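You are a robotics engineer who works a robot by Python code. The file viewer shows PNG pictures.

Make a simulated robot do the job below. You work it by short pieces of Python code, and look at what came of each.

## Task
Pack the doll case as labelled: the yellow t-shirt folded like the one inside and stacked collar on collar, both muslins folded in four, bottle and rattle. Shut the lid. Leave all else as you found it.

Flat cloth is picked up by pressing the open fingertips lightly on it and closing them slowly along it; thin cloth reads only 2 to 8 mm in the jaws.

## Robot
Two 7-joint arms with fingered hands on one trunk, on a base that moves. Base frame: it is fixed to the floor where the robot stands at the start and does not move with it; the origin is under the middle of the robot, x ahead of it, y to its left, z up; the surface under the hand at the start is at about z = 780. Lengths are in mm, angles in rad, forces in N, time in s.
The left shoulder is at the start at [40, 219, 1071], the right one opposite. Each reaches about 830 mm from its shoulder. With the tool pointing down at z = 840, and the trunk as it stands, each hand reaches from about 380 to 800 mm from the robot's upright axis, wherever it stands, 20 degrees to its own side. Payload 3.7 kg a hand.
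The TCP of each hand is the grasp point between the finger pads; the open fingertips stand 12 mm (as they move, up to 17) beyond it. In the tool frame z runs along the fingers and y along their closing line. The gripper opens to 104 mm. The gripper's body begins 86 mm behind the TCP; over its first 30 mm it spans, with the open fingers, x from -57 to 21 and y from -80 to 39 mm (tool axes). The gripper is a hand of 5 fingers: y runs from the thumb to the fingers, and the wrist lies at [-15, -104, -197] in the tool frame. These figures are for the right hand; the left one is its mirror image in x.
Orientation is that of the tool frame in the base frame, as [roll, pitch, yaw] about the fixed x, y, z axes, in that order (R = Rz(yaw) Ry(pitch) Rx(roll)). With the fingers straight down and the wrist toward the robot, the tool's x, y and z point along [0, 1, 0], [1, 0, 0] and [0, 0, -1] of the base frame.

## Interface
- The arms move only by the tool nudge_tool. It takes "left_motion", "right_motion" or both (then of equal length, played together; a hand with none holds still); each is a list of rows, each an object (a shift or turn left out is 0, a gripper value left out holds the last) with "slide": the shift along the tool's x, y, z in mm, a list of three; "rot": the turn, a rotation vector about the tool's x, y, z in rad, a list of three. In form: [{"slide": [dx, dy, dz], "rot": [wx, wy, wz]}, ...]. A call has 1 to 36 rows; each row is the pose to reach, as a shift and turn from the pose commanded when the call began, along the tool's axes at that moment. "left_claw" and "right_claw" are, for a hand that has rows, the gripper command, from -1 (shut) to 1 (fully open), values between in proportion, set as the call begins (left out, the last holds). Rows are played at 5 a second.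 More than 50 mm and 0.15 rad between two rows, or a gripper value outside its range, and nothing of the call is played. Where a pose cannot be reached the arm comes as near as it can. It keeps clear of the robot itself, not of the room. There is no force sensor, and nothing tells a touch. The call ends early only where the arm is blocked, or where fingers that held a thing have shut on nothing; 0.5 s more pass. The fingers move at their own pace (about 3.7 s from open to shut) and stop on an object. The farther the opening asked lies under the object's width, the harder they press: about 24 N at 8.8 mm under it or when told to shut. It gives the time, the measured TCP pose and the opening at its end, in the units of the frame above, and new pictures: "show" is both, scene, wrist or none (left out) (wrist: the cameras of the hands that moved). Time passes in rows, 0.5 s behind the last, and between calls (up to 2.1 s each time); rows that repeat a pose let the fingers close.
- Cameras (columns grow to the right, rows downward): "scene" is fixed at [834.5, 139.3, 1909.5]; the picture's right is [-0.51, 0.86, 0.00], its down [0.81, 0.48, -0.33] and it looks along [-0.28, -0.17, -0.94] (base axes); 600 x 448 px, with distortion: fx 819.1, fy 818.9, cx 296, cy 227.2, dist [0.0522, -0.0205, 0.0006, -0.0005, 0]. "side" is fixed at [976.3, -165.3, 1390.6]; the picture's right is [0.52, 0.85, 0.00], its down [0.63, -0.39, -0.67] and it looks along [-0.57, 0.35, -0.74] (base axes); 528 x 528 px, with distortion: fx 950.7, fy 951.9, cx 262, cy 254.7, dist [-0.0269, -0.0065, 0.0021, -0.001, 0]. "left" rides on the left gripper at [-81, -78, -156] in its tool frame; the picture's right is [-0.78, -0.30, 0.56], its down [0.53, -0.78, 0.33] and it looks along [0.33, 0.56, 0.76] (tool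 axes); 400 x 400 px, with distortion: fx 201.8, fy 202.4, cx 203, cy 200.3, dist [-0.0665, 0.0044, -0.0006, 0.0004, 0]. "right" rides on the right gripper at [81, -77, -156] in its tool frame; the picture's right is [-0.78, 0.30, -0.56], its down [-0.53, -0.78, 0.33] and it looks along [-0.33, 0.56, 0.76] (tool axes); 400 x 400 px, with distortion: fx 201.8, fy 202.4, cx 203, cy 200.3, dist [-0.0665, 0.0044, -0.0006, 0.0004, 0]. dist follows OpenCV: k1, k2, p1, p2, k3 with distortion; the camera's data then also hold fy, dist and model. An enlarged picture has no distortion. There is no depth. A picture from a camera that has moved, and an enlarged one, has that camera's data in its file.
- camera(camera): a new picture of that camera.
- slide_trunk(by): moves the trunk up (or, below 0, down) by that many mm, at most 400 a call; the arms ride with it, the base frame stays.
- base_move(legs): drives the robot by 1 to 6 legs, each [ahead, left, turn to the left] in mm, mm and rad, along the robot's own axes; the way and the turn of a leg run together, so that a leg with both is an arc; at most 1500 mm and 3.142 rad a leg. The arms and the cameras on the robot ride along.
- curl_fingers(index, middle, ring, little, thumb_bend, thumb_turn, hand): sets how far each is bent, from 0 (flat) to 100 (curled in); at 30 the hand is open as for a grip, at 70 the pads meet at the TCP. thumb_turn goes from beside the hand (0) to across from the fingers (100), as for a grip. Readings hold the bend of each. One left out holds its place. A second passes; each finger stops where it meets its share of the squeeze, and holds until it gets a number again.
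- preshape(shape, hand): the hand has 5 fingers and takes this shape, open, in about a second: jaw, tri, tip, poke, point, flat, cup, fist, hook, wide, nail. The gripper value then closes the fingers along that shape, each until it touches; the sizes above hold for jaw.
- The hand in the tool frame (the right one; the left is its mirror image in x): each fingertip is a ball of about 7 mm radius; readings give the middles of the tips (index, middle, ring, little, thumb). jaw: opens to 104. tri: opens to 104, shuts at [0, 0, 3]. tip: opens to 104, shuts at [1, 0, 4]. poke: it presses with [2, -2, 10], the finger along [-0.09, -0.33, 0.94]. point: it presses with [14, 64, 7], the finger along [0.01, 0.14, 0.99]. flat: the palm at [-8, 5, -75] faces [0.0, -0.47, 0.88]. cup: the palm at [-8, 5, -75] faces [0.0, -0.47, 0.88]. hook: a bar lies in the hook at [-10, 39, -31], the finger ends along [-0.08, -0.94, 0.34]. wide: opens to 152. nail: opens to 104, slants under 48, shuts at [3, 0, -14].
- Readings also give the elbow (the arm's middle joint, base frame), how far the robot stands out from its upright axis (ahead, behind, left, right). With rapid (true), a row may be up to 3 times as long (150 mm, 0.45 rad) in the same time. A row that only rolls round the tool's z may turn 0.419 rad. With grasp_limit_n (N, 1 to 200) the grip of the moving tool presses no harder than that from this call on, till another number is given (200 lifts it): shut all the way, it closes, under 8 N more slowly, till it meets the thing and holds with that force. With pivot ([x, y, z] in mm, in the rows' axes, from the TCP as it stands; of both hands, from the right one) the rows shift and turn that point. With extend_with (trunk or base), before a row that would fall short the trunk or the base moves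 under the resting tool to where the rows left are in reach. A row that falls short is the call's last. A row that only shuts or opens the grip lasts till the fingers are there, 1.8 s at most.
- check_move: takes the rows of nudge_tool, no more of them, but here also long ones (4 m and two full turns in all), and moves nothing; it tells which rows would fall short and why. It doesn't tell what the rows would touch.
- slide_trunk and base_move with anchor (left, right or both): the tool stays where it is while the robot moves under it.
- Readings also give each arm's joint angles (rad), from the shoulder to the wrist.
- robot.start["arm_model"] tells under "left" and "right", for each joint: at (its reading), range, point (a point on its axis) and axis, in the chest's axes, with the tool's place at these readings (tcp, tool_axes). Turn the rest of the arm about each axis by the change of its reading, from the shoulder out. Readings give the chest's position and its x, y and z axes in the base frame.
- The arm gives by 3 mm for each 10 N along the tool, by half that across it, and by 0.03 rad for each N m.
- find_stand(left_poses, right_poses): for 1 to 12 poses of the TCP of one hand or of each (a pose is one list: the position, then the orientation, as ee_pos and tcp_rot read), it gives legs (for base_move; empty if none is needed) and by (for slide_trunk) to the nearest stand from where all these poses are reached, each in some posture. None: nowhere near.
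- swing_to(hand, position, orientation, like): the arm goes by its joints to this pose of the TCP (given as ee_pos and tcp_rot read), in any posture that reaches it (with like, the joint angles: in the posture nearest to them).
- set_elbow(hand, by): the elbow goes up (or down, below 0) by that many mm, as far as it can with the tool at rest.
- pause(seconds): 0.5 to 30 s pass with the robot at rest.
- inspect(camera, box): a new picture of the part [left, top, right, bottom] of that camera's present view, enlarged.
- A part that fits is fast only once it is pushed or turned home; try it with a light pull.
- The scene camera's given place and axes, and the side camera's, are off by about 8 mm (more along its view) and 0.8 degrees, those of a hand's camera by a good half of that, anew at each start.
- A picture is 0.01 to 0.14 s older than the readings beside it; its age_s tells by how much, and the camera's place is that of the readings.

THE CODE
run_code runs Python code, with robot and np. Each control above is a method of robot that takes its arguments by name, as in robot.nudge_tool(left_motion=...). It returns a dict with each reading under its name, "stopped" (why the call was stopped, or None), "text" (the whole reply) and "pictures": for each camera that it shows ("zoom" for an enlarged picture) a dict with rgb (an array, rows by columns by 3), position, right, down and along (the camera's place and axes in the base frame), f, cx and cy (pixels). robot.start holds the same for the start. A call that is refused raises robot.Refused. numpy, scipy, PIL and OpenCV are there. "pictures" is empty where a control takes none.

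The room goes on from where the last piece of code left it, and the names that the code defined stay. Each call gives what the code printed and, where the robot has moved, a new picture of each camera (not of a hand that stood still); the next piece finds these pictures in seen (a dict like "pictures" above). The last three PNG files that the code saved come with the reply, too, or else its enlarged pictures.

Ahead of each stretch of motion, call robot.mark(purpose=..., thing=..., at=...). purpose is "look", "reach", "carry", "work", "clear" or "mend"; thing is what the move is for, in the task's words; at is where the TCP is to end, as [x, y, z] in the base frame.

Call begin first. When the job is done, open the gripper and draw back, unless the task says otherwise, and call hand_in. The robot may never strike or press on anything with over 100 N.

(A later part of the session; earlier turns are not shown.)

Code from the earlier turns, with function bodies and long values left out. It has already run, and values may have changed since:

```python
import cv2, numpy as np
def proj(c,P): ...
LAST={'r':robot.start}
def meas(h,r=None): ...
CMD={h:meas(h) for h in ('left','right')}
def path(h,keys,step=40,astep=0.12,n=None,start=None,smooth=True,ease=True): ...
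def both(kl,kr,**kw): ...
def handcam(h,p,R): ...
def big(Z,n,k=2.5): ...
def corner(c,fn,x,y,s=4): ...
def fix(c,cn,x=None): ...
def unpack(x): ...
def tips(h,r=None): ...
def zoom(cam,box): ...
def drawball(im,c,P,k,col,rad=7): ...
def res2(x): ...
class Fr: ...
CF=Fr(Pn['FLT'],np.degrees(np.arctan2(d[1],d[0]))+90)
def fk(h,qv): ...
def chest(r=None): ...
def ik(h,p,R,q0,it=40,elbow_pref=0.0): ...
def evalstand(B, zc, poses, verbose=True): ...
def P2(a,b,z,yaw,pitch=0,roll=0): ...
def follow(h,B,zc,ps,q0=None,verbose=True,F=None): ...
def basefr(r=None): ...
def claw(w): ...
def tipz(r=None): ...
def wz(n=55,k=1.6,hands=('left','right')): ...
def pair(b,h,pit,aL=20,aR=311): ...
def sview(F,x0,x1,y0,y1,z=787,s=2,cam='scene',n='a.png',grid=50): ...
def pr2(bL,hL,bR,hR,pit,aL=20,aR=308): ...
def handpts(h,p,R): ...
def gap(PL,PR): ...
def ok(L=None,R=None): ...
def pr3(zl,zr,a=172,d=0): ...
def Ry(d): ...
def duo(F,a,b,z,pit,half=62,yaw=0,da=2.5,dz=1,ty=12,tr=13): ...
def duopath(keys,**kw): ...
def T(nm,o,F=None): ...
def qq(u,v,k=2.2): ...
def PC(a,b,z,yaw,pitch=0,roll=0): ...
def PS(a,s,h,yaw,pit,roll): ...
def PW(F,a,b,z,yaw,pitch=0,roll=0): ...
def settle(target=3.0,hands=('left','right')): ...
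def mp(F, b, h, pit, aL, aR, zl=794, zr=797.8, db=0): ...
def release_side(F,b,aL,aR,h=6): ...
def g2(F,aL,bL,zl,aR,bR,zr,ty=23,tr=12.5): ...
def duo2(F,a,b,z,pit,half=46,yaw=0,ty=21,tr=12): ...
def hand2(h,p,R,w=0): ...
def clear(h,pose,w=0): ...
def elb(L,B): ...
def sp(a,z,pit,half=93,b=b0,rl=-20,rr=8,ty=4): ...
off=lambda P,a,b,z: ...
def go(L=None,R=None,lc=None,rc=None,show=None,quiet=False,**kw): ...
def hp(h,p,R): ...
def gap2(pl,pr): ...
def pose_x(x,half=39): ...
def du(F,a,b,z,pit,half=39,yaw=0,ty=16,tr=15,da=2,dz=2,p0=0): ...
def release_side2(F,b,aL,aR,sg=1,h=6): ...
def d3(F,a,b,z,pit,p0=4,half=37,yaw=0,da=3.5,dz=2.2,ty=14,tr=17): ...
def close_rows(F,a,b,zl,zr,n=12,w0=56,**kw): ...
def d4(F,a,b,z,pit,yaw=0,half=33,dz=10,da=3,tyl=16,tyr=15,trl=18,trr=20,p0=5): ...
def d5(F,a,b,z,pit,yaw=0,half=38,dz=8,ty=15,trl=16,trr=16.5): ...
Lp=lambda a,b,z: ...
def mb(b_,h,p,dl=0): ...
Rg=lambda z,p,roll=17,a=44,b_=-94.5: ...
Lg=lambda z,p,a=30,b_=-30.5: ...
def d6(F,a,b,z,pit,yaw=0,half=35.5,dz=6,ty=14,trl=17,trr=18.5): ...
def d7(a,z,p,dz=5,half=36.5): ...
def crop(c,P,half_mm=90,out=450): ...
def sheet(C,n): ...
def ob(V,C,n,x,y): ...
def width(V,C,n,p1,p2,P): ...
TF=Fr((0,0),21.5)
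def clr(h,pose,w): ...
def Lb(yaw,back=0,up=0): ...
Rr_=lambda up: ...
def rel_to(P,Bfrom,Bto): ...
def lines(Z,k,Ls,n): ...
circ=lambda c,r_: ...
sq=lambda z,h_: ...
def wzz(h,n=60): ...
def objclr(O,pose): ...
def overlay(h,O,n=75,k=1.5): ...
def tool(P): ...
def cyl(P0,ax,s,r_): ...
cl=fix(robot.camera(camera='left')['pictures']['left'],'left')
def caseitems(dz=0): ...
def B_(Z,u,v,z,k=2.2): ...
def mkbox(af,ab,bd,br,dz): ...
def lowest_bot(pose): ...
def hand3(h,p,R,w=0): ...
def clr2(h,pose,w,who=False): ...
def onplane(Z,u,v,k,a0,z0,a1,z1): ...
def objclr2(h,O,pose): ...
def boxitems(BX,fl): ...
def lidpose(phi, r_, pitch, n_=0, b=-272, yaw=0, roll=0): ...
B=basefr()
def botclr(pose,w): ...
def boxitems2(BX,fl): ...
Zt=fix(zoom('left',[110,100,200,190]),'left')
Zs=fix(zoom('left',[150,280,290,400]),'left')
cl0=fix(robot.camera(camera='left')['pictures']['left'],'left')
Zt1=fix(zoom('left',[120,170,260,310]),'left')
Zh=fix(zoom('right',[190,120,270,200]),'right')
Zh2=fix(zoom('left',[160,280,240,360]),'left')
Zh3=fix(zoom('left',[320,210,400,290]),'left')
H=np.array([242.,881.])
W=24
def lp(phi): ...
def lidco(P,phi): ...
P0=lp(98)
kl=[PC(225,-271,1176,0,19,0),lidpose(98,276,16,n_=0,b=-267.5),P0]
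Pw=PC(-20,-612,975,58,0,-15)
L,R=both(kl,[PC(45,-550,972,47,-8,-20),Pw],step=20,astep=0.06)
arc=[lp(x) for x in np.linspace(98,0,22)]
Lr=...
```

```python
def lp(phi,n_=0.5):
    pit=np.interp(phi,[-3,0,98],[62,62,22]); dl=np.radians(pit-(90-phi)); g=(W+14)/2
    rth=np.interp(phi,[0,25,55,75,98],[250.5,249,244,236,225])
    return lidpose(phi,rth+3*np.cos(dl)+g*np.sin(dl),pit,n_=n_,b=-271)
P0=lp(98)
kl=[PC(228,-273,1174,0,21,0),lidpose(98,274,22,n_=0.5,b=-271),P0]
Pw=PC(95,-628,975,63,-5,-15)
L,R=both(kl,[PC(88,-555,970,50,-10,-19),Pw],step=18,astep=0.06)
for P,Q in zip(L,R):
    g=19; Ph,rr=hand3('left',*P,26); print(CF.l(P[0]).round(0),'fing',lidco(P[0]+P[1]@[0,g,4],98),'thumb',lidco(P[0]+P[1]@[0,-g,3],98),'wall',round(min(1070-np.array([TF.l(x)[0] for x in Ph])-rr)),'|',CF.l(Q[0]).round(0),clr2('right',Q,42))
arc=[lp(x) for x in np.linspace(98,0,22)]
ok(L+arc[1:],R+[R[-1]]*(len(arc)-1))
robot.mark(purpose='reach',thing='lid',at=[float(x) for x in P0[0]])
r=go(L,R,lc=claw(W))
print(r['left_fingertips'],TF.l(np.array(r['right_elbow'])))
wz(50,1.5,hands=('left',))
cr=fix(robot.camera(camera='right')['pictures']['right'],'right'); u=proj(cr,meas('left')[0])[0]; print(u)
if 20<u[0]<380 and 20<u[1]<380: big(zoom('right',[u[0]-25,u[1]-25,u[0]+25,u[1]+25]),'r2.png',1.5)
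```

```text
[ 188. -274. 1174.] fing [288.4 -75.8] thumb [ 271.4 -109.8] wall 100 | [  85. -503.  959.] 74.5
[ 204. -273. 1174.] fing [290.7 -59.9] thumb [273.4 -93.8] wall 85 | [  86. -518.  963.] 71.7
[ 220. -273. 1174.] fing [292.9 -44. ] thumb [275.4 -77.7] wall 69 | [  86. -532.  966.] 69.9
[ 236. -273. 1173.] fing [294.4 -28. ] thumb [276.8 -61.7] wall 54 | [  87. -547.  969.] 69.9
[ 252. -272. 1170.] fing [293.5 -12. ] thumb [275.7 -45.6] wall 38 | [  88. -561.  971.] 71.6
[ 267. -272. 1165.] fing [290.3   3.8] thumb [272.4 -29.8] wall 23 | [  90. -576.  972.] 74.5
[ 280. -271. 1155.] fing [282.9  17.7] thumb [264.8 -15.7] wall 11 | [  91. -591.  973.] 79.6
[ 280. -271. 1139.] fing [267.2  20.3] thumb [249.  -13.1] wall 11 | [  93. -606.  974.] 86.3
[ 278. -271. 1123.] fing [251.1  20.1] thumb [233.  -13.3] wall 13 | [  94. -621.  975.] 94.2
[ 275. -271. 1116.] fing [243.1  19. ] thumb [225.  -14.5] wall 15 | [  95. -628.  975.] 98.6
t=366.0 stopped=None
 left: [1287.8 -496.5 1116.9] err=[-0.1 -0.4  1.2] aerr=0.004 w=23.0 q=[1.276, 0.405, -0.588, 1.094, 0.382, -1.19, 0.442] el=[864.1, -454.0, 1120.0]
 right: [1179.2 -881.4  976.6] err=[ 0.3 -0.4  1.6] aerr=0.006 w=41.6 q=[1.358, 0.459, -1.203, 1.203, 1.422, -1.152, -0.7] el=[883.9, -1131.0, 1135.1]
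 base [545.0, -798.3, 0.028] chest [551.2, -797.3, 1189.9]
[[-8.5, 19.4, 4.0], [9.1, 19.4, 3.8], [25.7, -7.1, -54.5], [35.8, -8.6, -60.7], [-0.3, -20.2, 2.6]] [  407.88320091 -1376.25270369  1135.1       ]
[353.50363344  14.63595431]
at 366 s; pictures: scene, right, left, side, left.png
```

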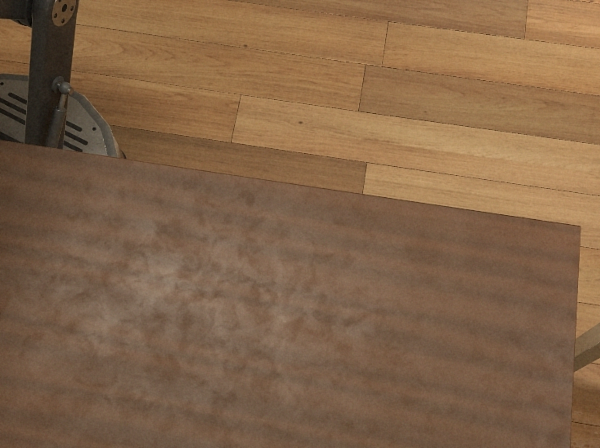

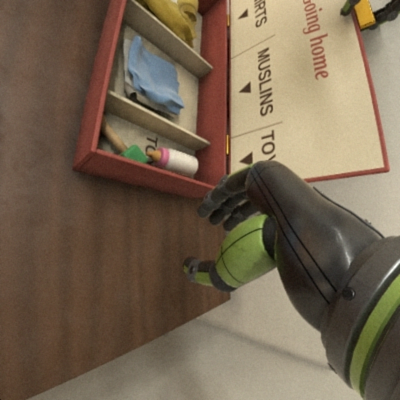

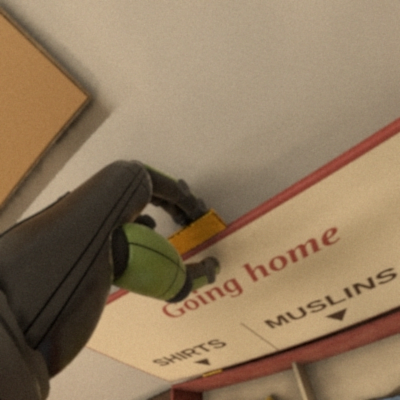

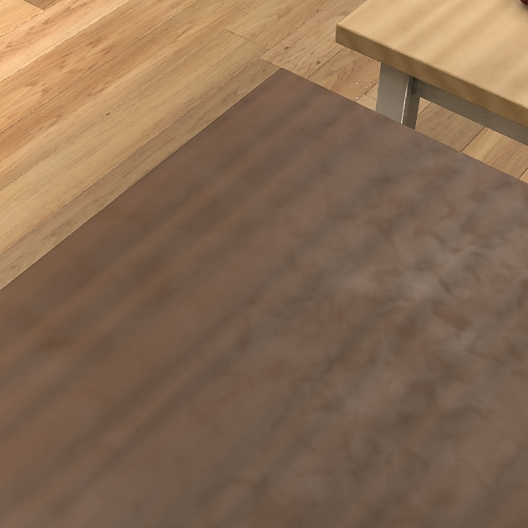

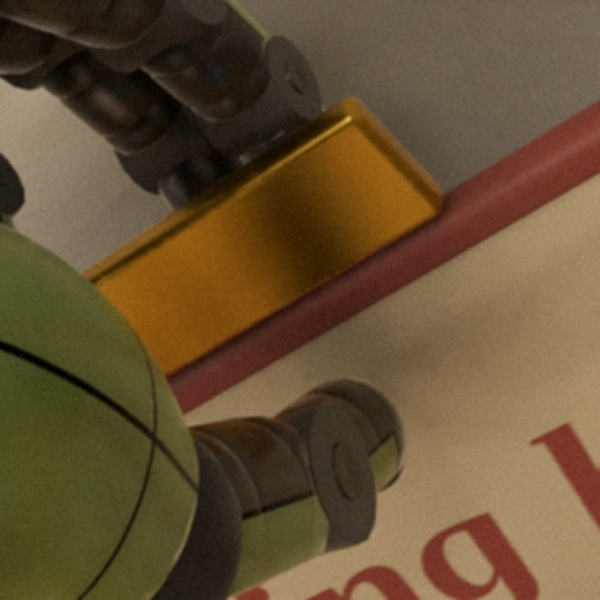

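```python
Zq=fix(zoom('right',[335,0,400,50]),'right'); big(Zq,'r2.png',1.6)
Zt2=wzz('left',50)
T('tab TR',[(Zt,qq(378,128,1.6)),(Zt1,qq(493,90,1.6)),(Zt2,qq(352,118,1.5))])
T('root R',[(Zt,qq(473,241,1.6)),(Zt1,qq(530,134,1.6)),(Zt2,qq(441,207,1.5))])
print([lidco(x,98) for x in tips('left')])
```

```text
tab TR [ 278.3 -296.6 1136.9] [0.7 0.6 0.3]
root R [ 277.  -296.4 1116.3] [0.5 0.7 0.2]
[array([244.4,  18.9]), array([244.6,  18.9]), array([282. , -33.1]), array([286.7, -37.5]), array([225.9, -16.1])]
at 366 s; pictures: r2.png
```

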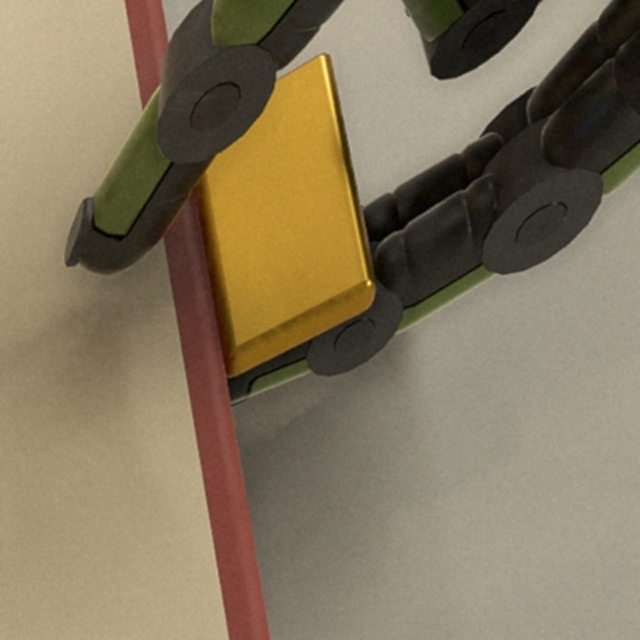

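```python
n=21; w_=np.ones(n); w_[0]=.35; w_[1]=.7; w_[-1]=.4; w_[-2]=.75
phis=98-(98-9)*np.cumsum(w_)/w_.sum()
L=[lp(x) for x in phis]; ok(L)
robot.mark(purpose='work',thing='lid',at=[float(x) for x in lp(0)[0]])
r=go(L); print([lidco(x,9) for x in tips('left')])
wz(55,1.5,hands=('left',))
cr=fix(robot.camera(camera='right')['pictures']['right'],'right'); big(cr,'a.png',1.6); u=proj(cr,meas('left')[0])[0]; print(u)
if 20<u[0]<380 and 20<u[1]<380: big(zoom('right',[u[0]-25,u[1]-25,u[0]+25,u[1]+25]),'r2.png',1.5)
```

```text
t=370.7 stopped=None
 left: [1017.1 -548.4  919.5] err=[-0.1  0.3 -0.4] aerr=0.003 w=24.3 q=[-0.044, 0.724, -0.641, 2.121, -1.143, -0.977, 1.607] el=[578.8, -376.2, 945.0]
 right: [1179.2 -881.1  976.4] err=[ 0.3 -0.1  1.4] aerr=0.006 w=41.6 q=[1.356, 0.454, -1.203, 1.19, 1.422, -1.15, -0.707] el=[884.9, -1129.0, 1135.9]
 base [545.0, -798.3, 0.028] chest [549.2, -796.9, 1190.8]
[array([234.3,  16.5]), array([234.4,  16.6]), array([298.4,  14.5]), array([304.7,  15.5]), array([250.6, -19.9])]
[133.90987493 -44.73223088]
at 371 s; pictures: scene, left, side, left.png, a.png
```

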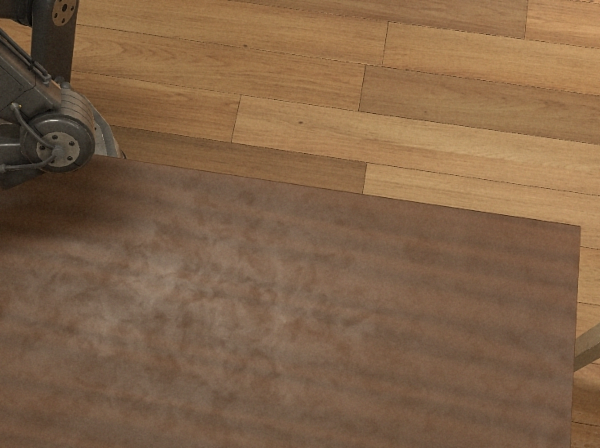

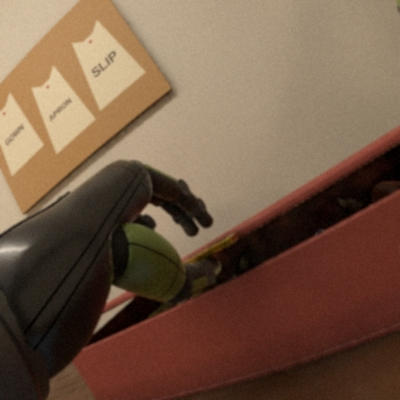

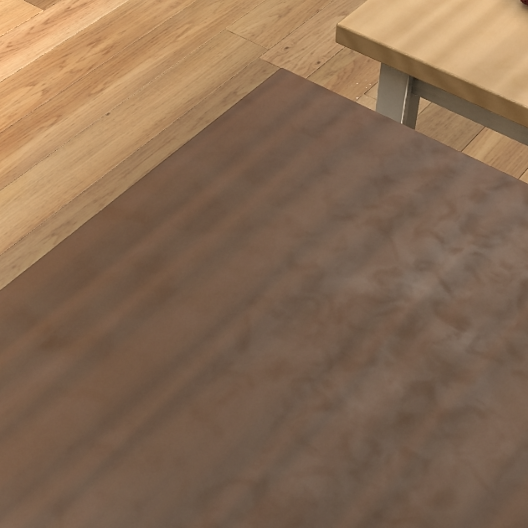

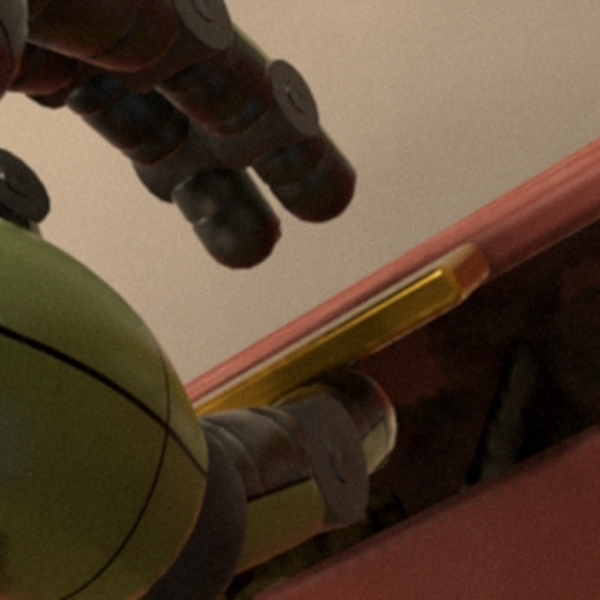

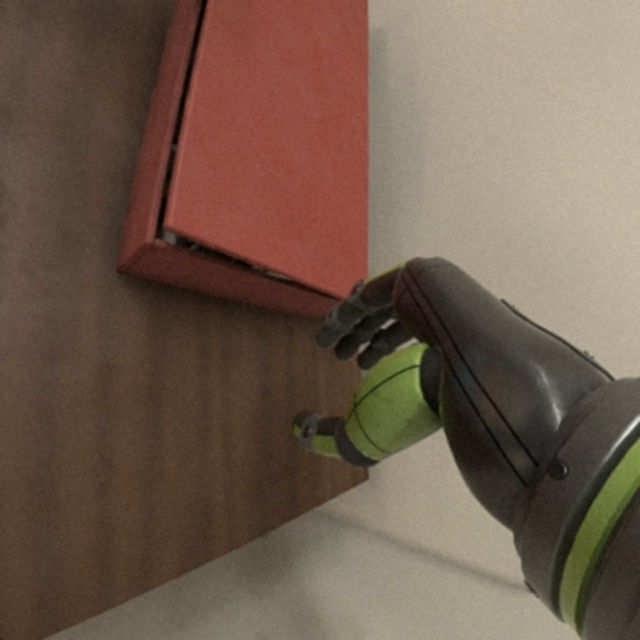

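```python
p0,R0=CMD['left']; a0=CF.l(p0); print(a0)
L=[PC(a0[0]-da,a0[1],a0[2]-dz,0,pit) for da,dz,pit in [(0.6,5,59),(1.5,12,59.7),(2,18,60.3),(2.2,24,61),(2.2,30,61.5),(2,36,62),(2,41,62),(2,44,62)]]
for P in L: print(CF.l(P[0]+P[1]@[0,19.4,4]).round(1),CF.l(P[0]+P[1]@[0,-20.2,2.6]).round(1))
ok(L); r=go(L); print(r['left_fingertips'],[CF.l(x).round(1) for x in tips('left')])
wz(55,1.5,hands=('left',))
big(zoom('right',[70,110,230,230]),'r2.png',1.8)
big(zoom('left',[280,110,400,230]),'l2.png',1.5)
```

```text
[-3.04504071e-01 -2.71000000e+02  9.19883496e+02]
[  12.5 -271.   929.5] [  -9.1 -271.   896.2]
[  11.4 -271.   922.6] [  -9.8 -271.   889.1]
[  10.8 -271.   916.8] [ -10.1 -271.   883. ]
[  10.4 -271.   910.9] [ -10. -271.  877.]
[  10.3 -271.   905. ] [  -9.9 -271.   870.9]
[  10.3 -271.   899.1] [  -9.5 -271.   864.8]
[  10.3 -271.   894.1] [  -9.5 -271.   859.8]
[  10.3 -271.   891.1] [  -9.5 -271.   856.8]
t=372.7 stopped=None
 left: [1014.2 -548.7  877.9] err=[-1.   0.4  2. ] aerr=0.005 w=23.7 q=[-0.073, 0.67, -0.681, 1.946, -1.407, -0.965, 1.841] el=[571.2, -390.0, 935.0]
 right: [1178.8 -881.5  976.6] err=[-0.1 -0.5  1.6] aerr=0.006 w=41.6 q=[1.356, 0.454, -1.203, 1.189, 1.424, -1.15, -0.707] el=[884.9, -1129.0, 1135.9]
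 base [545.0, -798.3, 0.028] chest [548.7, -797.3, 1190.8]
[[-8.8, 19.5, 3.5], [8.9, 19.9, 3.8], [25.7, -7.1, -54.5], [35.8, -8.6, -60.7], [0.1, -19.8, 2.6]] [array([   9. , -279.3,  893.4]), array([   9.4, -261.6,  893.7]), array([ -54.7, -244.7,  897.3]), array([ -60.9, -234.6,  898.9]), array([ -10.2, -270.2,  859.2])]
at 373 s; pictures: scene, left, side, left.png, r2.png, l2.png
```

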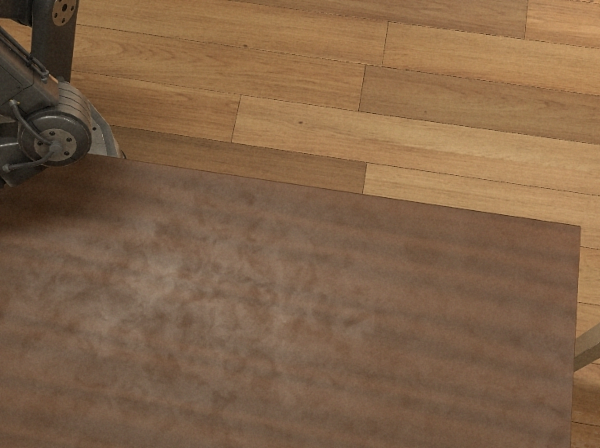

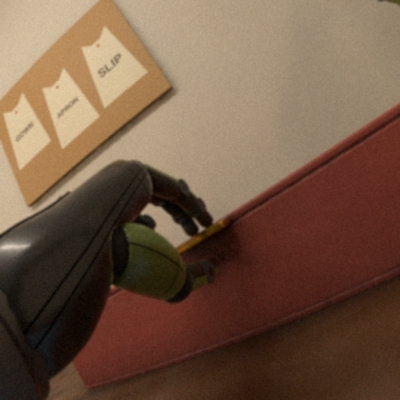

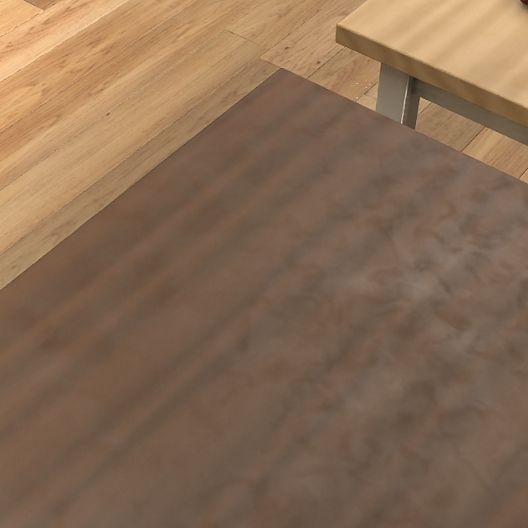

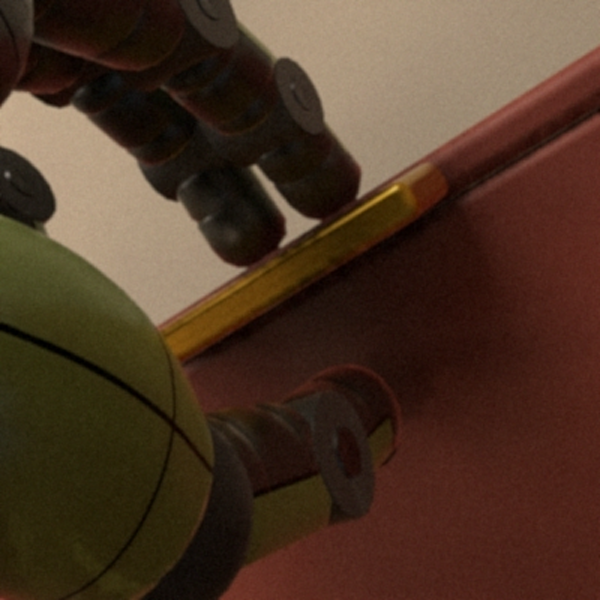

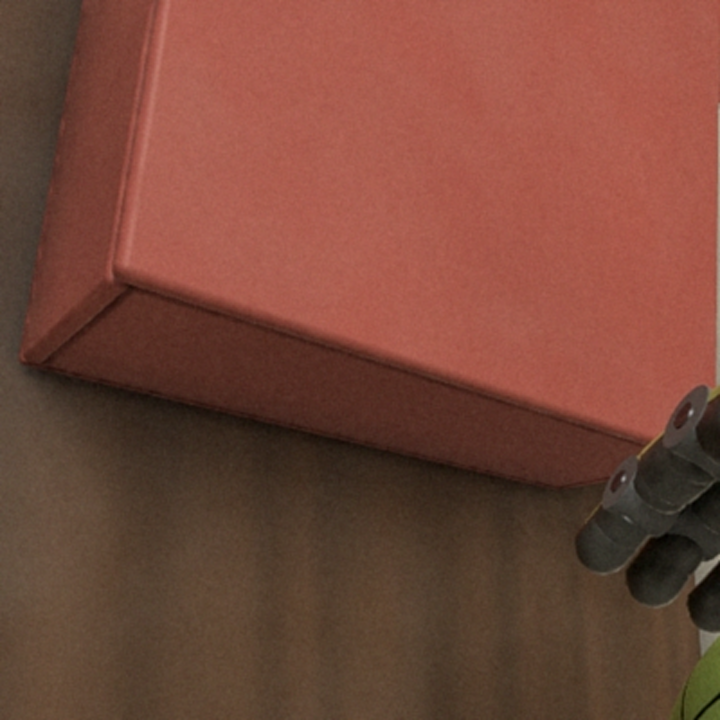

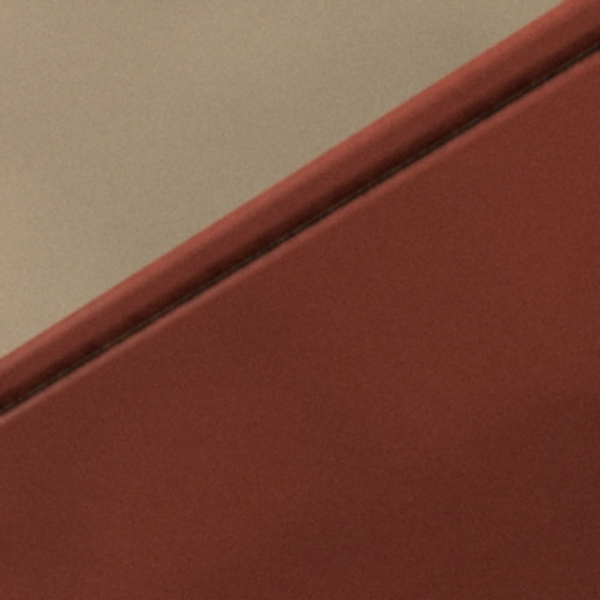

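```python
kl=[PC(-14,-271,882,0,62),PC(-50,-270,892,0,58),PC(-110,-262,960,-5,40)]
L=path('left',kl,n=12); R=[CMD['right']]*len(L)
for P in L[:4]: print(CF.l(P[0]+P[1]@[0,-20.2,2.6]).round(1),CF.l(P[0]+P[1]@[0,19.4,4]).round(1))
ok(L,R)
robot.mark(purpose='clear',thing='lid',at=[float(x) for x in kl[-1][0]])
r=go(L,R,lc=1,rc=1)
big(zoom('right',[70,60,250,240]),'r2.png',1.6)
cl=fix(robot.camera(camera='left')['pictures']['left'],'left'); big(cl,'l2.png',1.8)
```

```text
[ -15.8 -271.   860.4] [   4.1 -271.   894.7]
[ -29.6 -270.9  865.6] [  -9.2 -270.9  899.6]
[ -44.2 -270.8  869. ] [ -23.  -270.8  902.5]
[ -58.5 -270.   873.5] [ -36.3 -270.   906.3]
left hand would fall short: row 10, 11, 12 (row 10: joint 4 at its end (1 is at the shoulder); short by 9.0 mm and 0.035 rad; the last pose is in reach with the trunk moved by -350.0 mm; with extend_with the robot looks for a place from which the rows are in reach)
left fingertips at the last pose, as now bent (base frame): [[927.0, -567.0, 970.0], [925.0, -549.0, 970.0], [865.0, -540.0, 998.0], [859.0, -529.0, 1002.0], [894.0, -561.0, 945.0]]
right fingertips at the last pose, as now bent (base frame): [[1182.0, -855.0, 969.0], [1197.0, -859.0, 973.0], [1212.0, -861.0, 981.0], [1225.0, -861.0, 996.0], [1172.0, -910.0, 976.0]]
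Traceback (most recent call last):
  File "code189", line 5, in <module>
    ok(L,R)
    ~~^^^^^
  File "code33", line 17, in ok
    if 'fall short' in c['text'] or 'every row' not in c['text']: print(c['text']); raise RuntimeError('short')
                                                                                    ^^^^^^^^^^^^^^^^^^^^^^^^^^^
RuntimeError: short
at 373 s; pictures: scene, side
```

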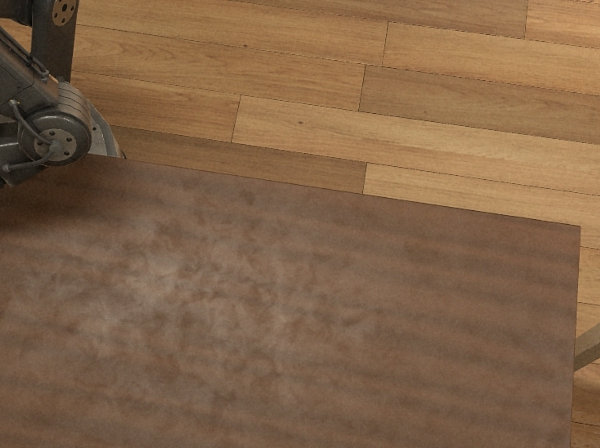

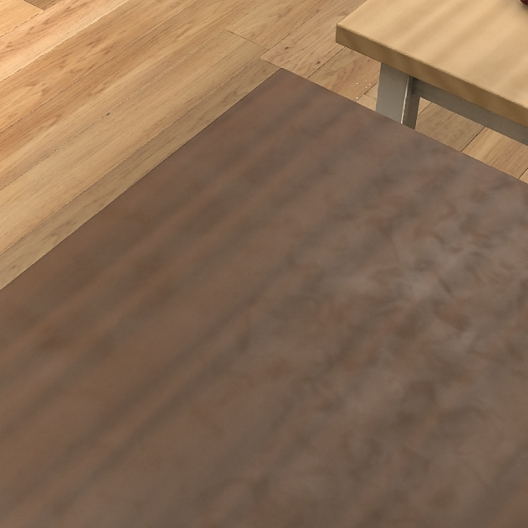

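```python
kl=[PC(-14,-271,882,0,62),PC(-50,-271,888,0,60),PC(-115,-271,900,0,56)]
L=path('left',kl,n=11); R=[CMD['right']]*len(L)
for P in L[:4]: print(CF.l(P[0]+P[1]@[0,-20.2,2.6]).round(1),CF.l(P[0]+P[1]@[0,19.4,4]).round(1))
Ph,rr=hand3('left',*L[-1],104); print('lowest',(Ph[:,2]-rr).min())
ok(L,R)
robot.mark(purpose='clear',thing='lid',at=[float(x) for x in kl[-1][0]])
r=go(L,R,lc=1,rc=1)
big(zoom('right',[70,60,250,240]),'r2.png',1.6)
cl=fix(robot.camera(camera='left')['pictures']['left'],'left'); big(cl,'l2.png',1.8)
```

```text
[ -14.4 -271.   859.9] [   5.4 -271.   894.2]
[ -25.3 -271.   864. ] [  -5.3 -271.   898.2]
[ -36.9 -271.   866.1] [ -16.5 -271.   900.1]
[ -48.6 -271.   867.8] [ -27.9 -271.   901.5]
lowest 841.5801669362852
t=375.3 stopped=None
 left: [ 904.3 -570.1  900.6] err=[-0.3  0.5  0.6] aerr=0.004 w=98.9 q=[-0.363, 0.768, -0.716, 2.306, -1.4, -1.124, 1.663] el=[502.9, -368.9, 963.0]
 right: [1178.9 -881.3  976.5] err=[-0.  -0.3  1.5] aerr=0.006 w=102.1 q=[1.356, 0.452, -1.203, 1.185, 1.424, -1.15, -0.709] el=[885.0, -1129.0, 1135.1]
 base [545.0, -798.3, 0.028] chest [548.4, -797.0, 1189.9]
at 375 s; pictures: scene, right, left, side, r2.png, l2.png
```

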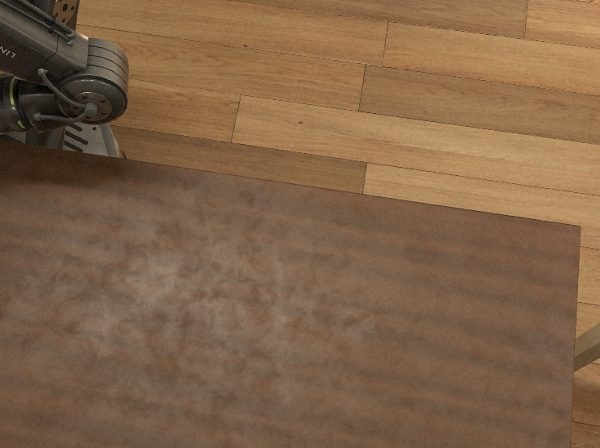

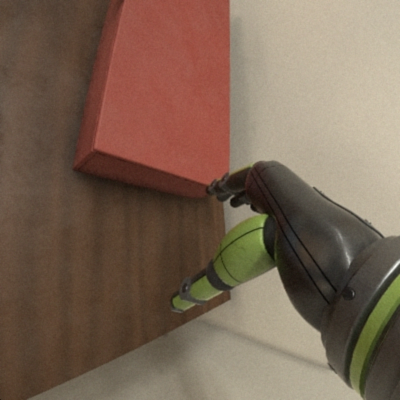

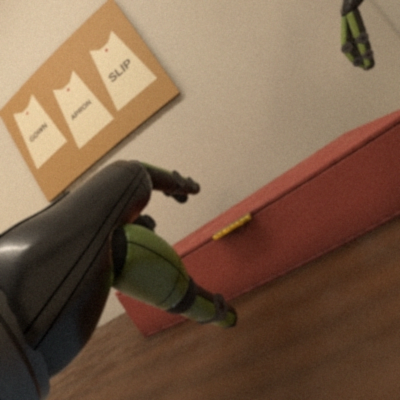

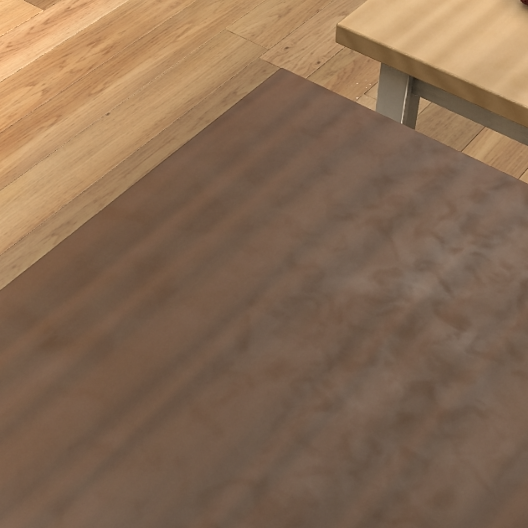

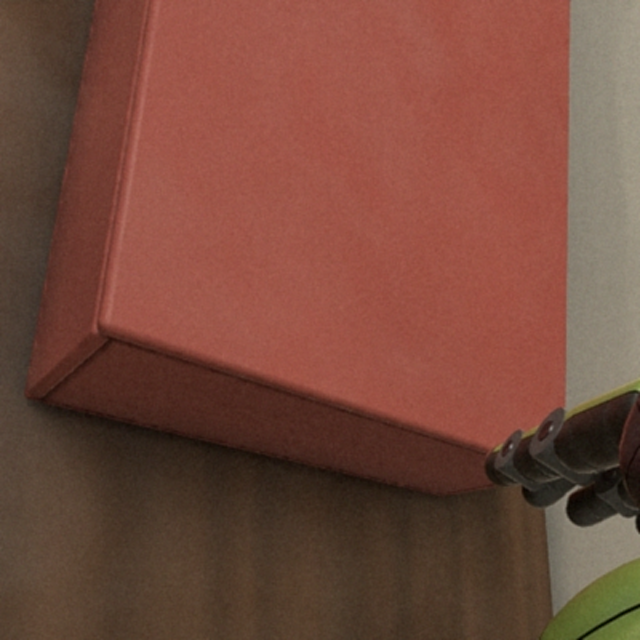

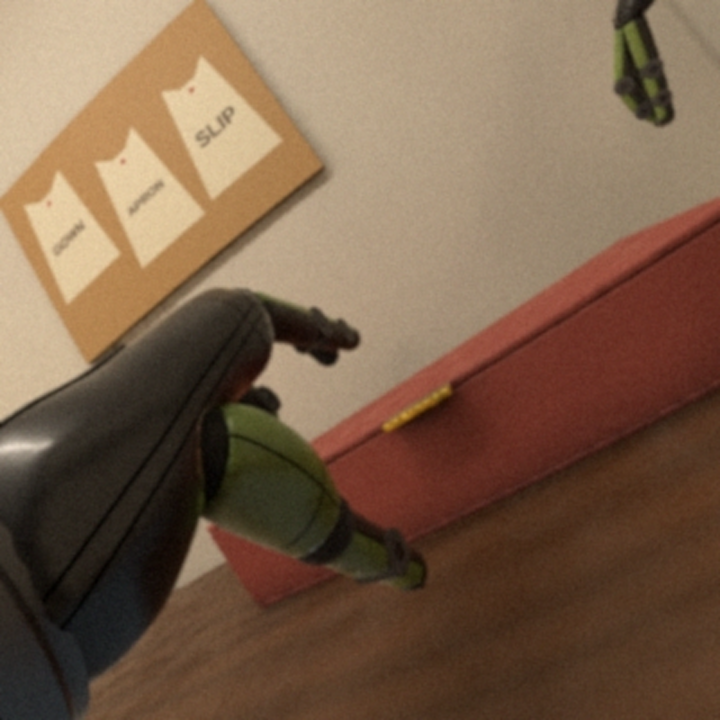

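Request:
hand_in()

```text
Handed in.
```

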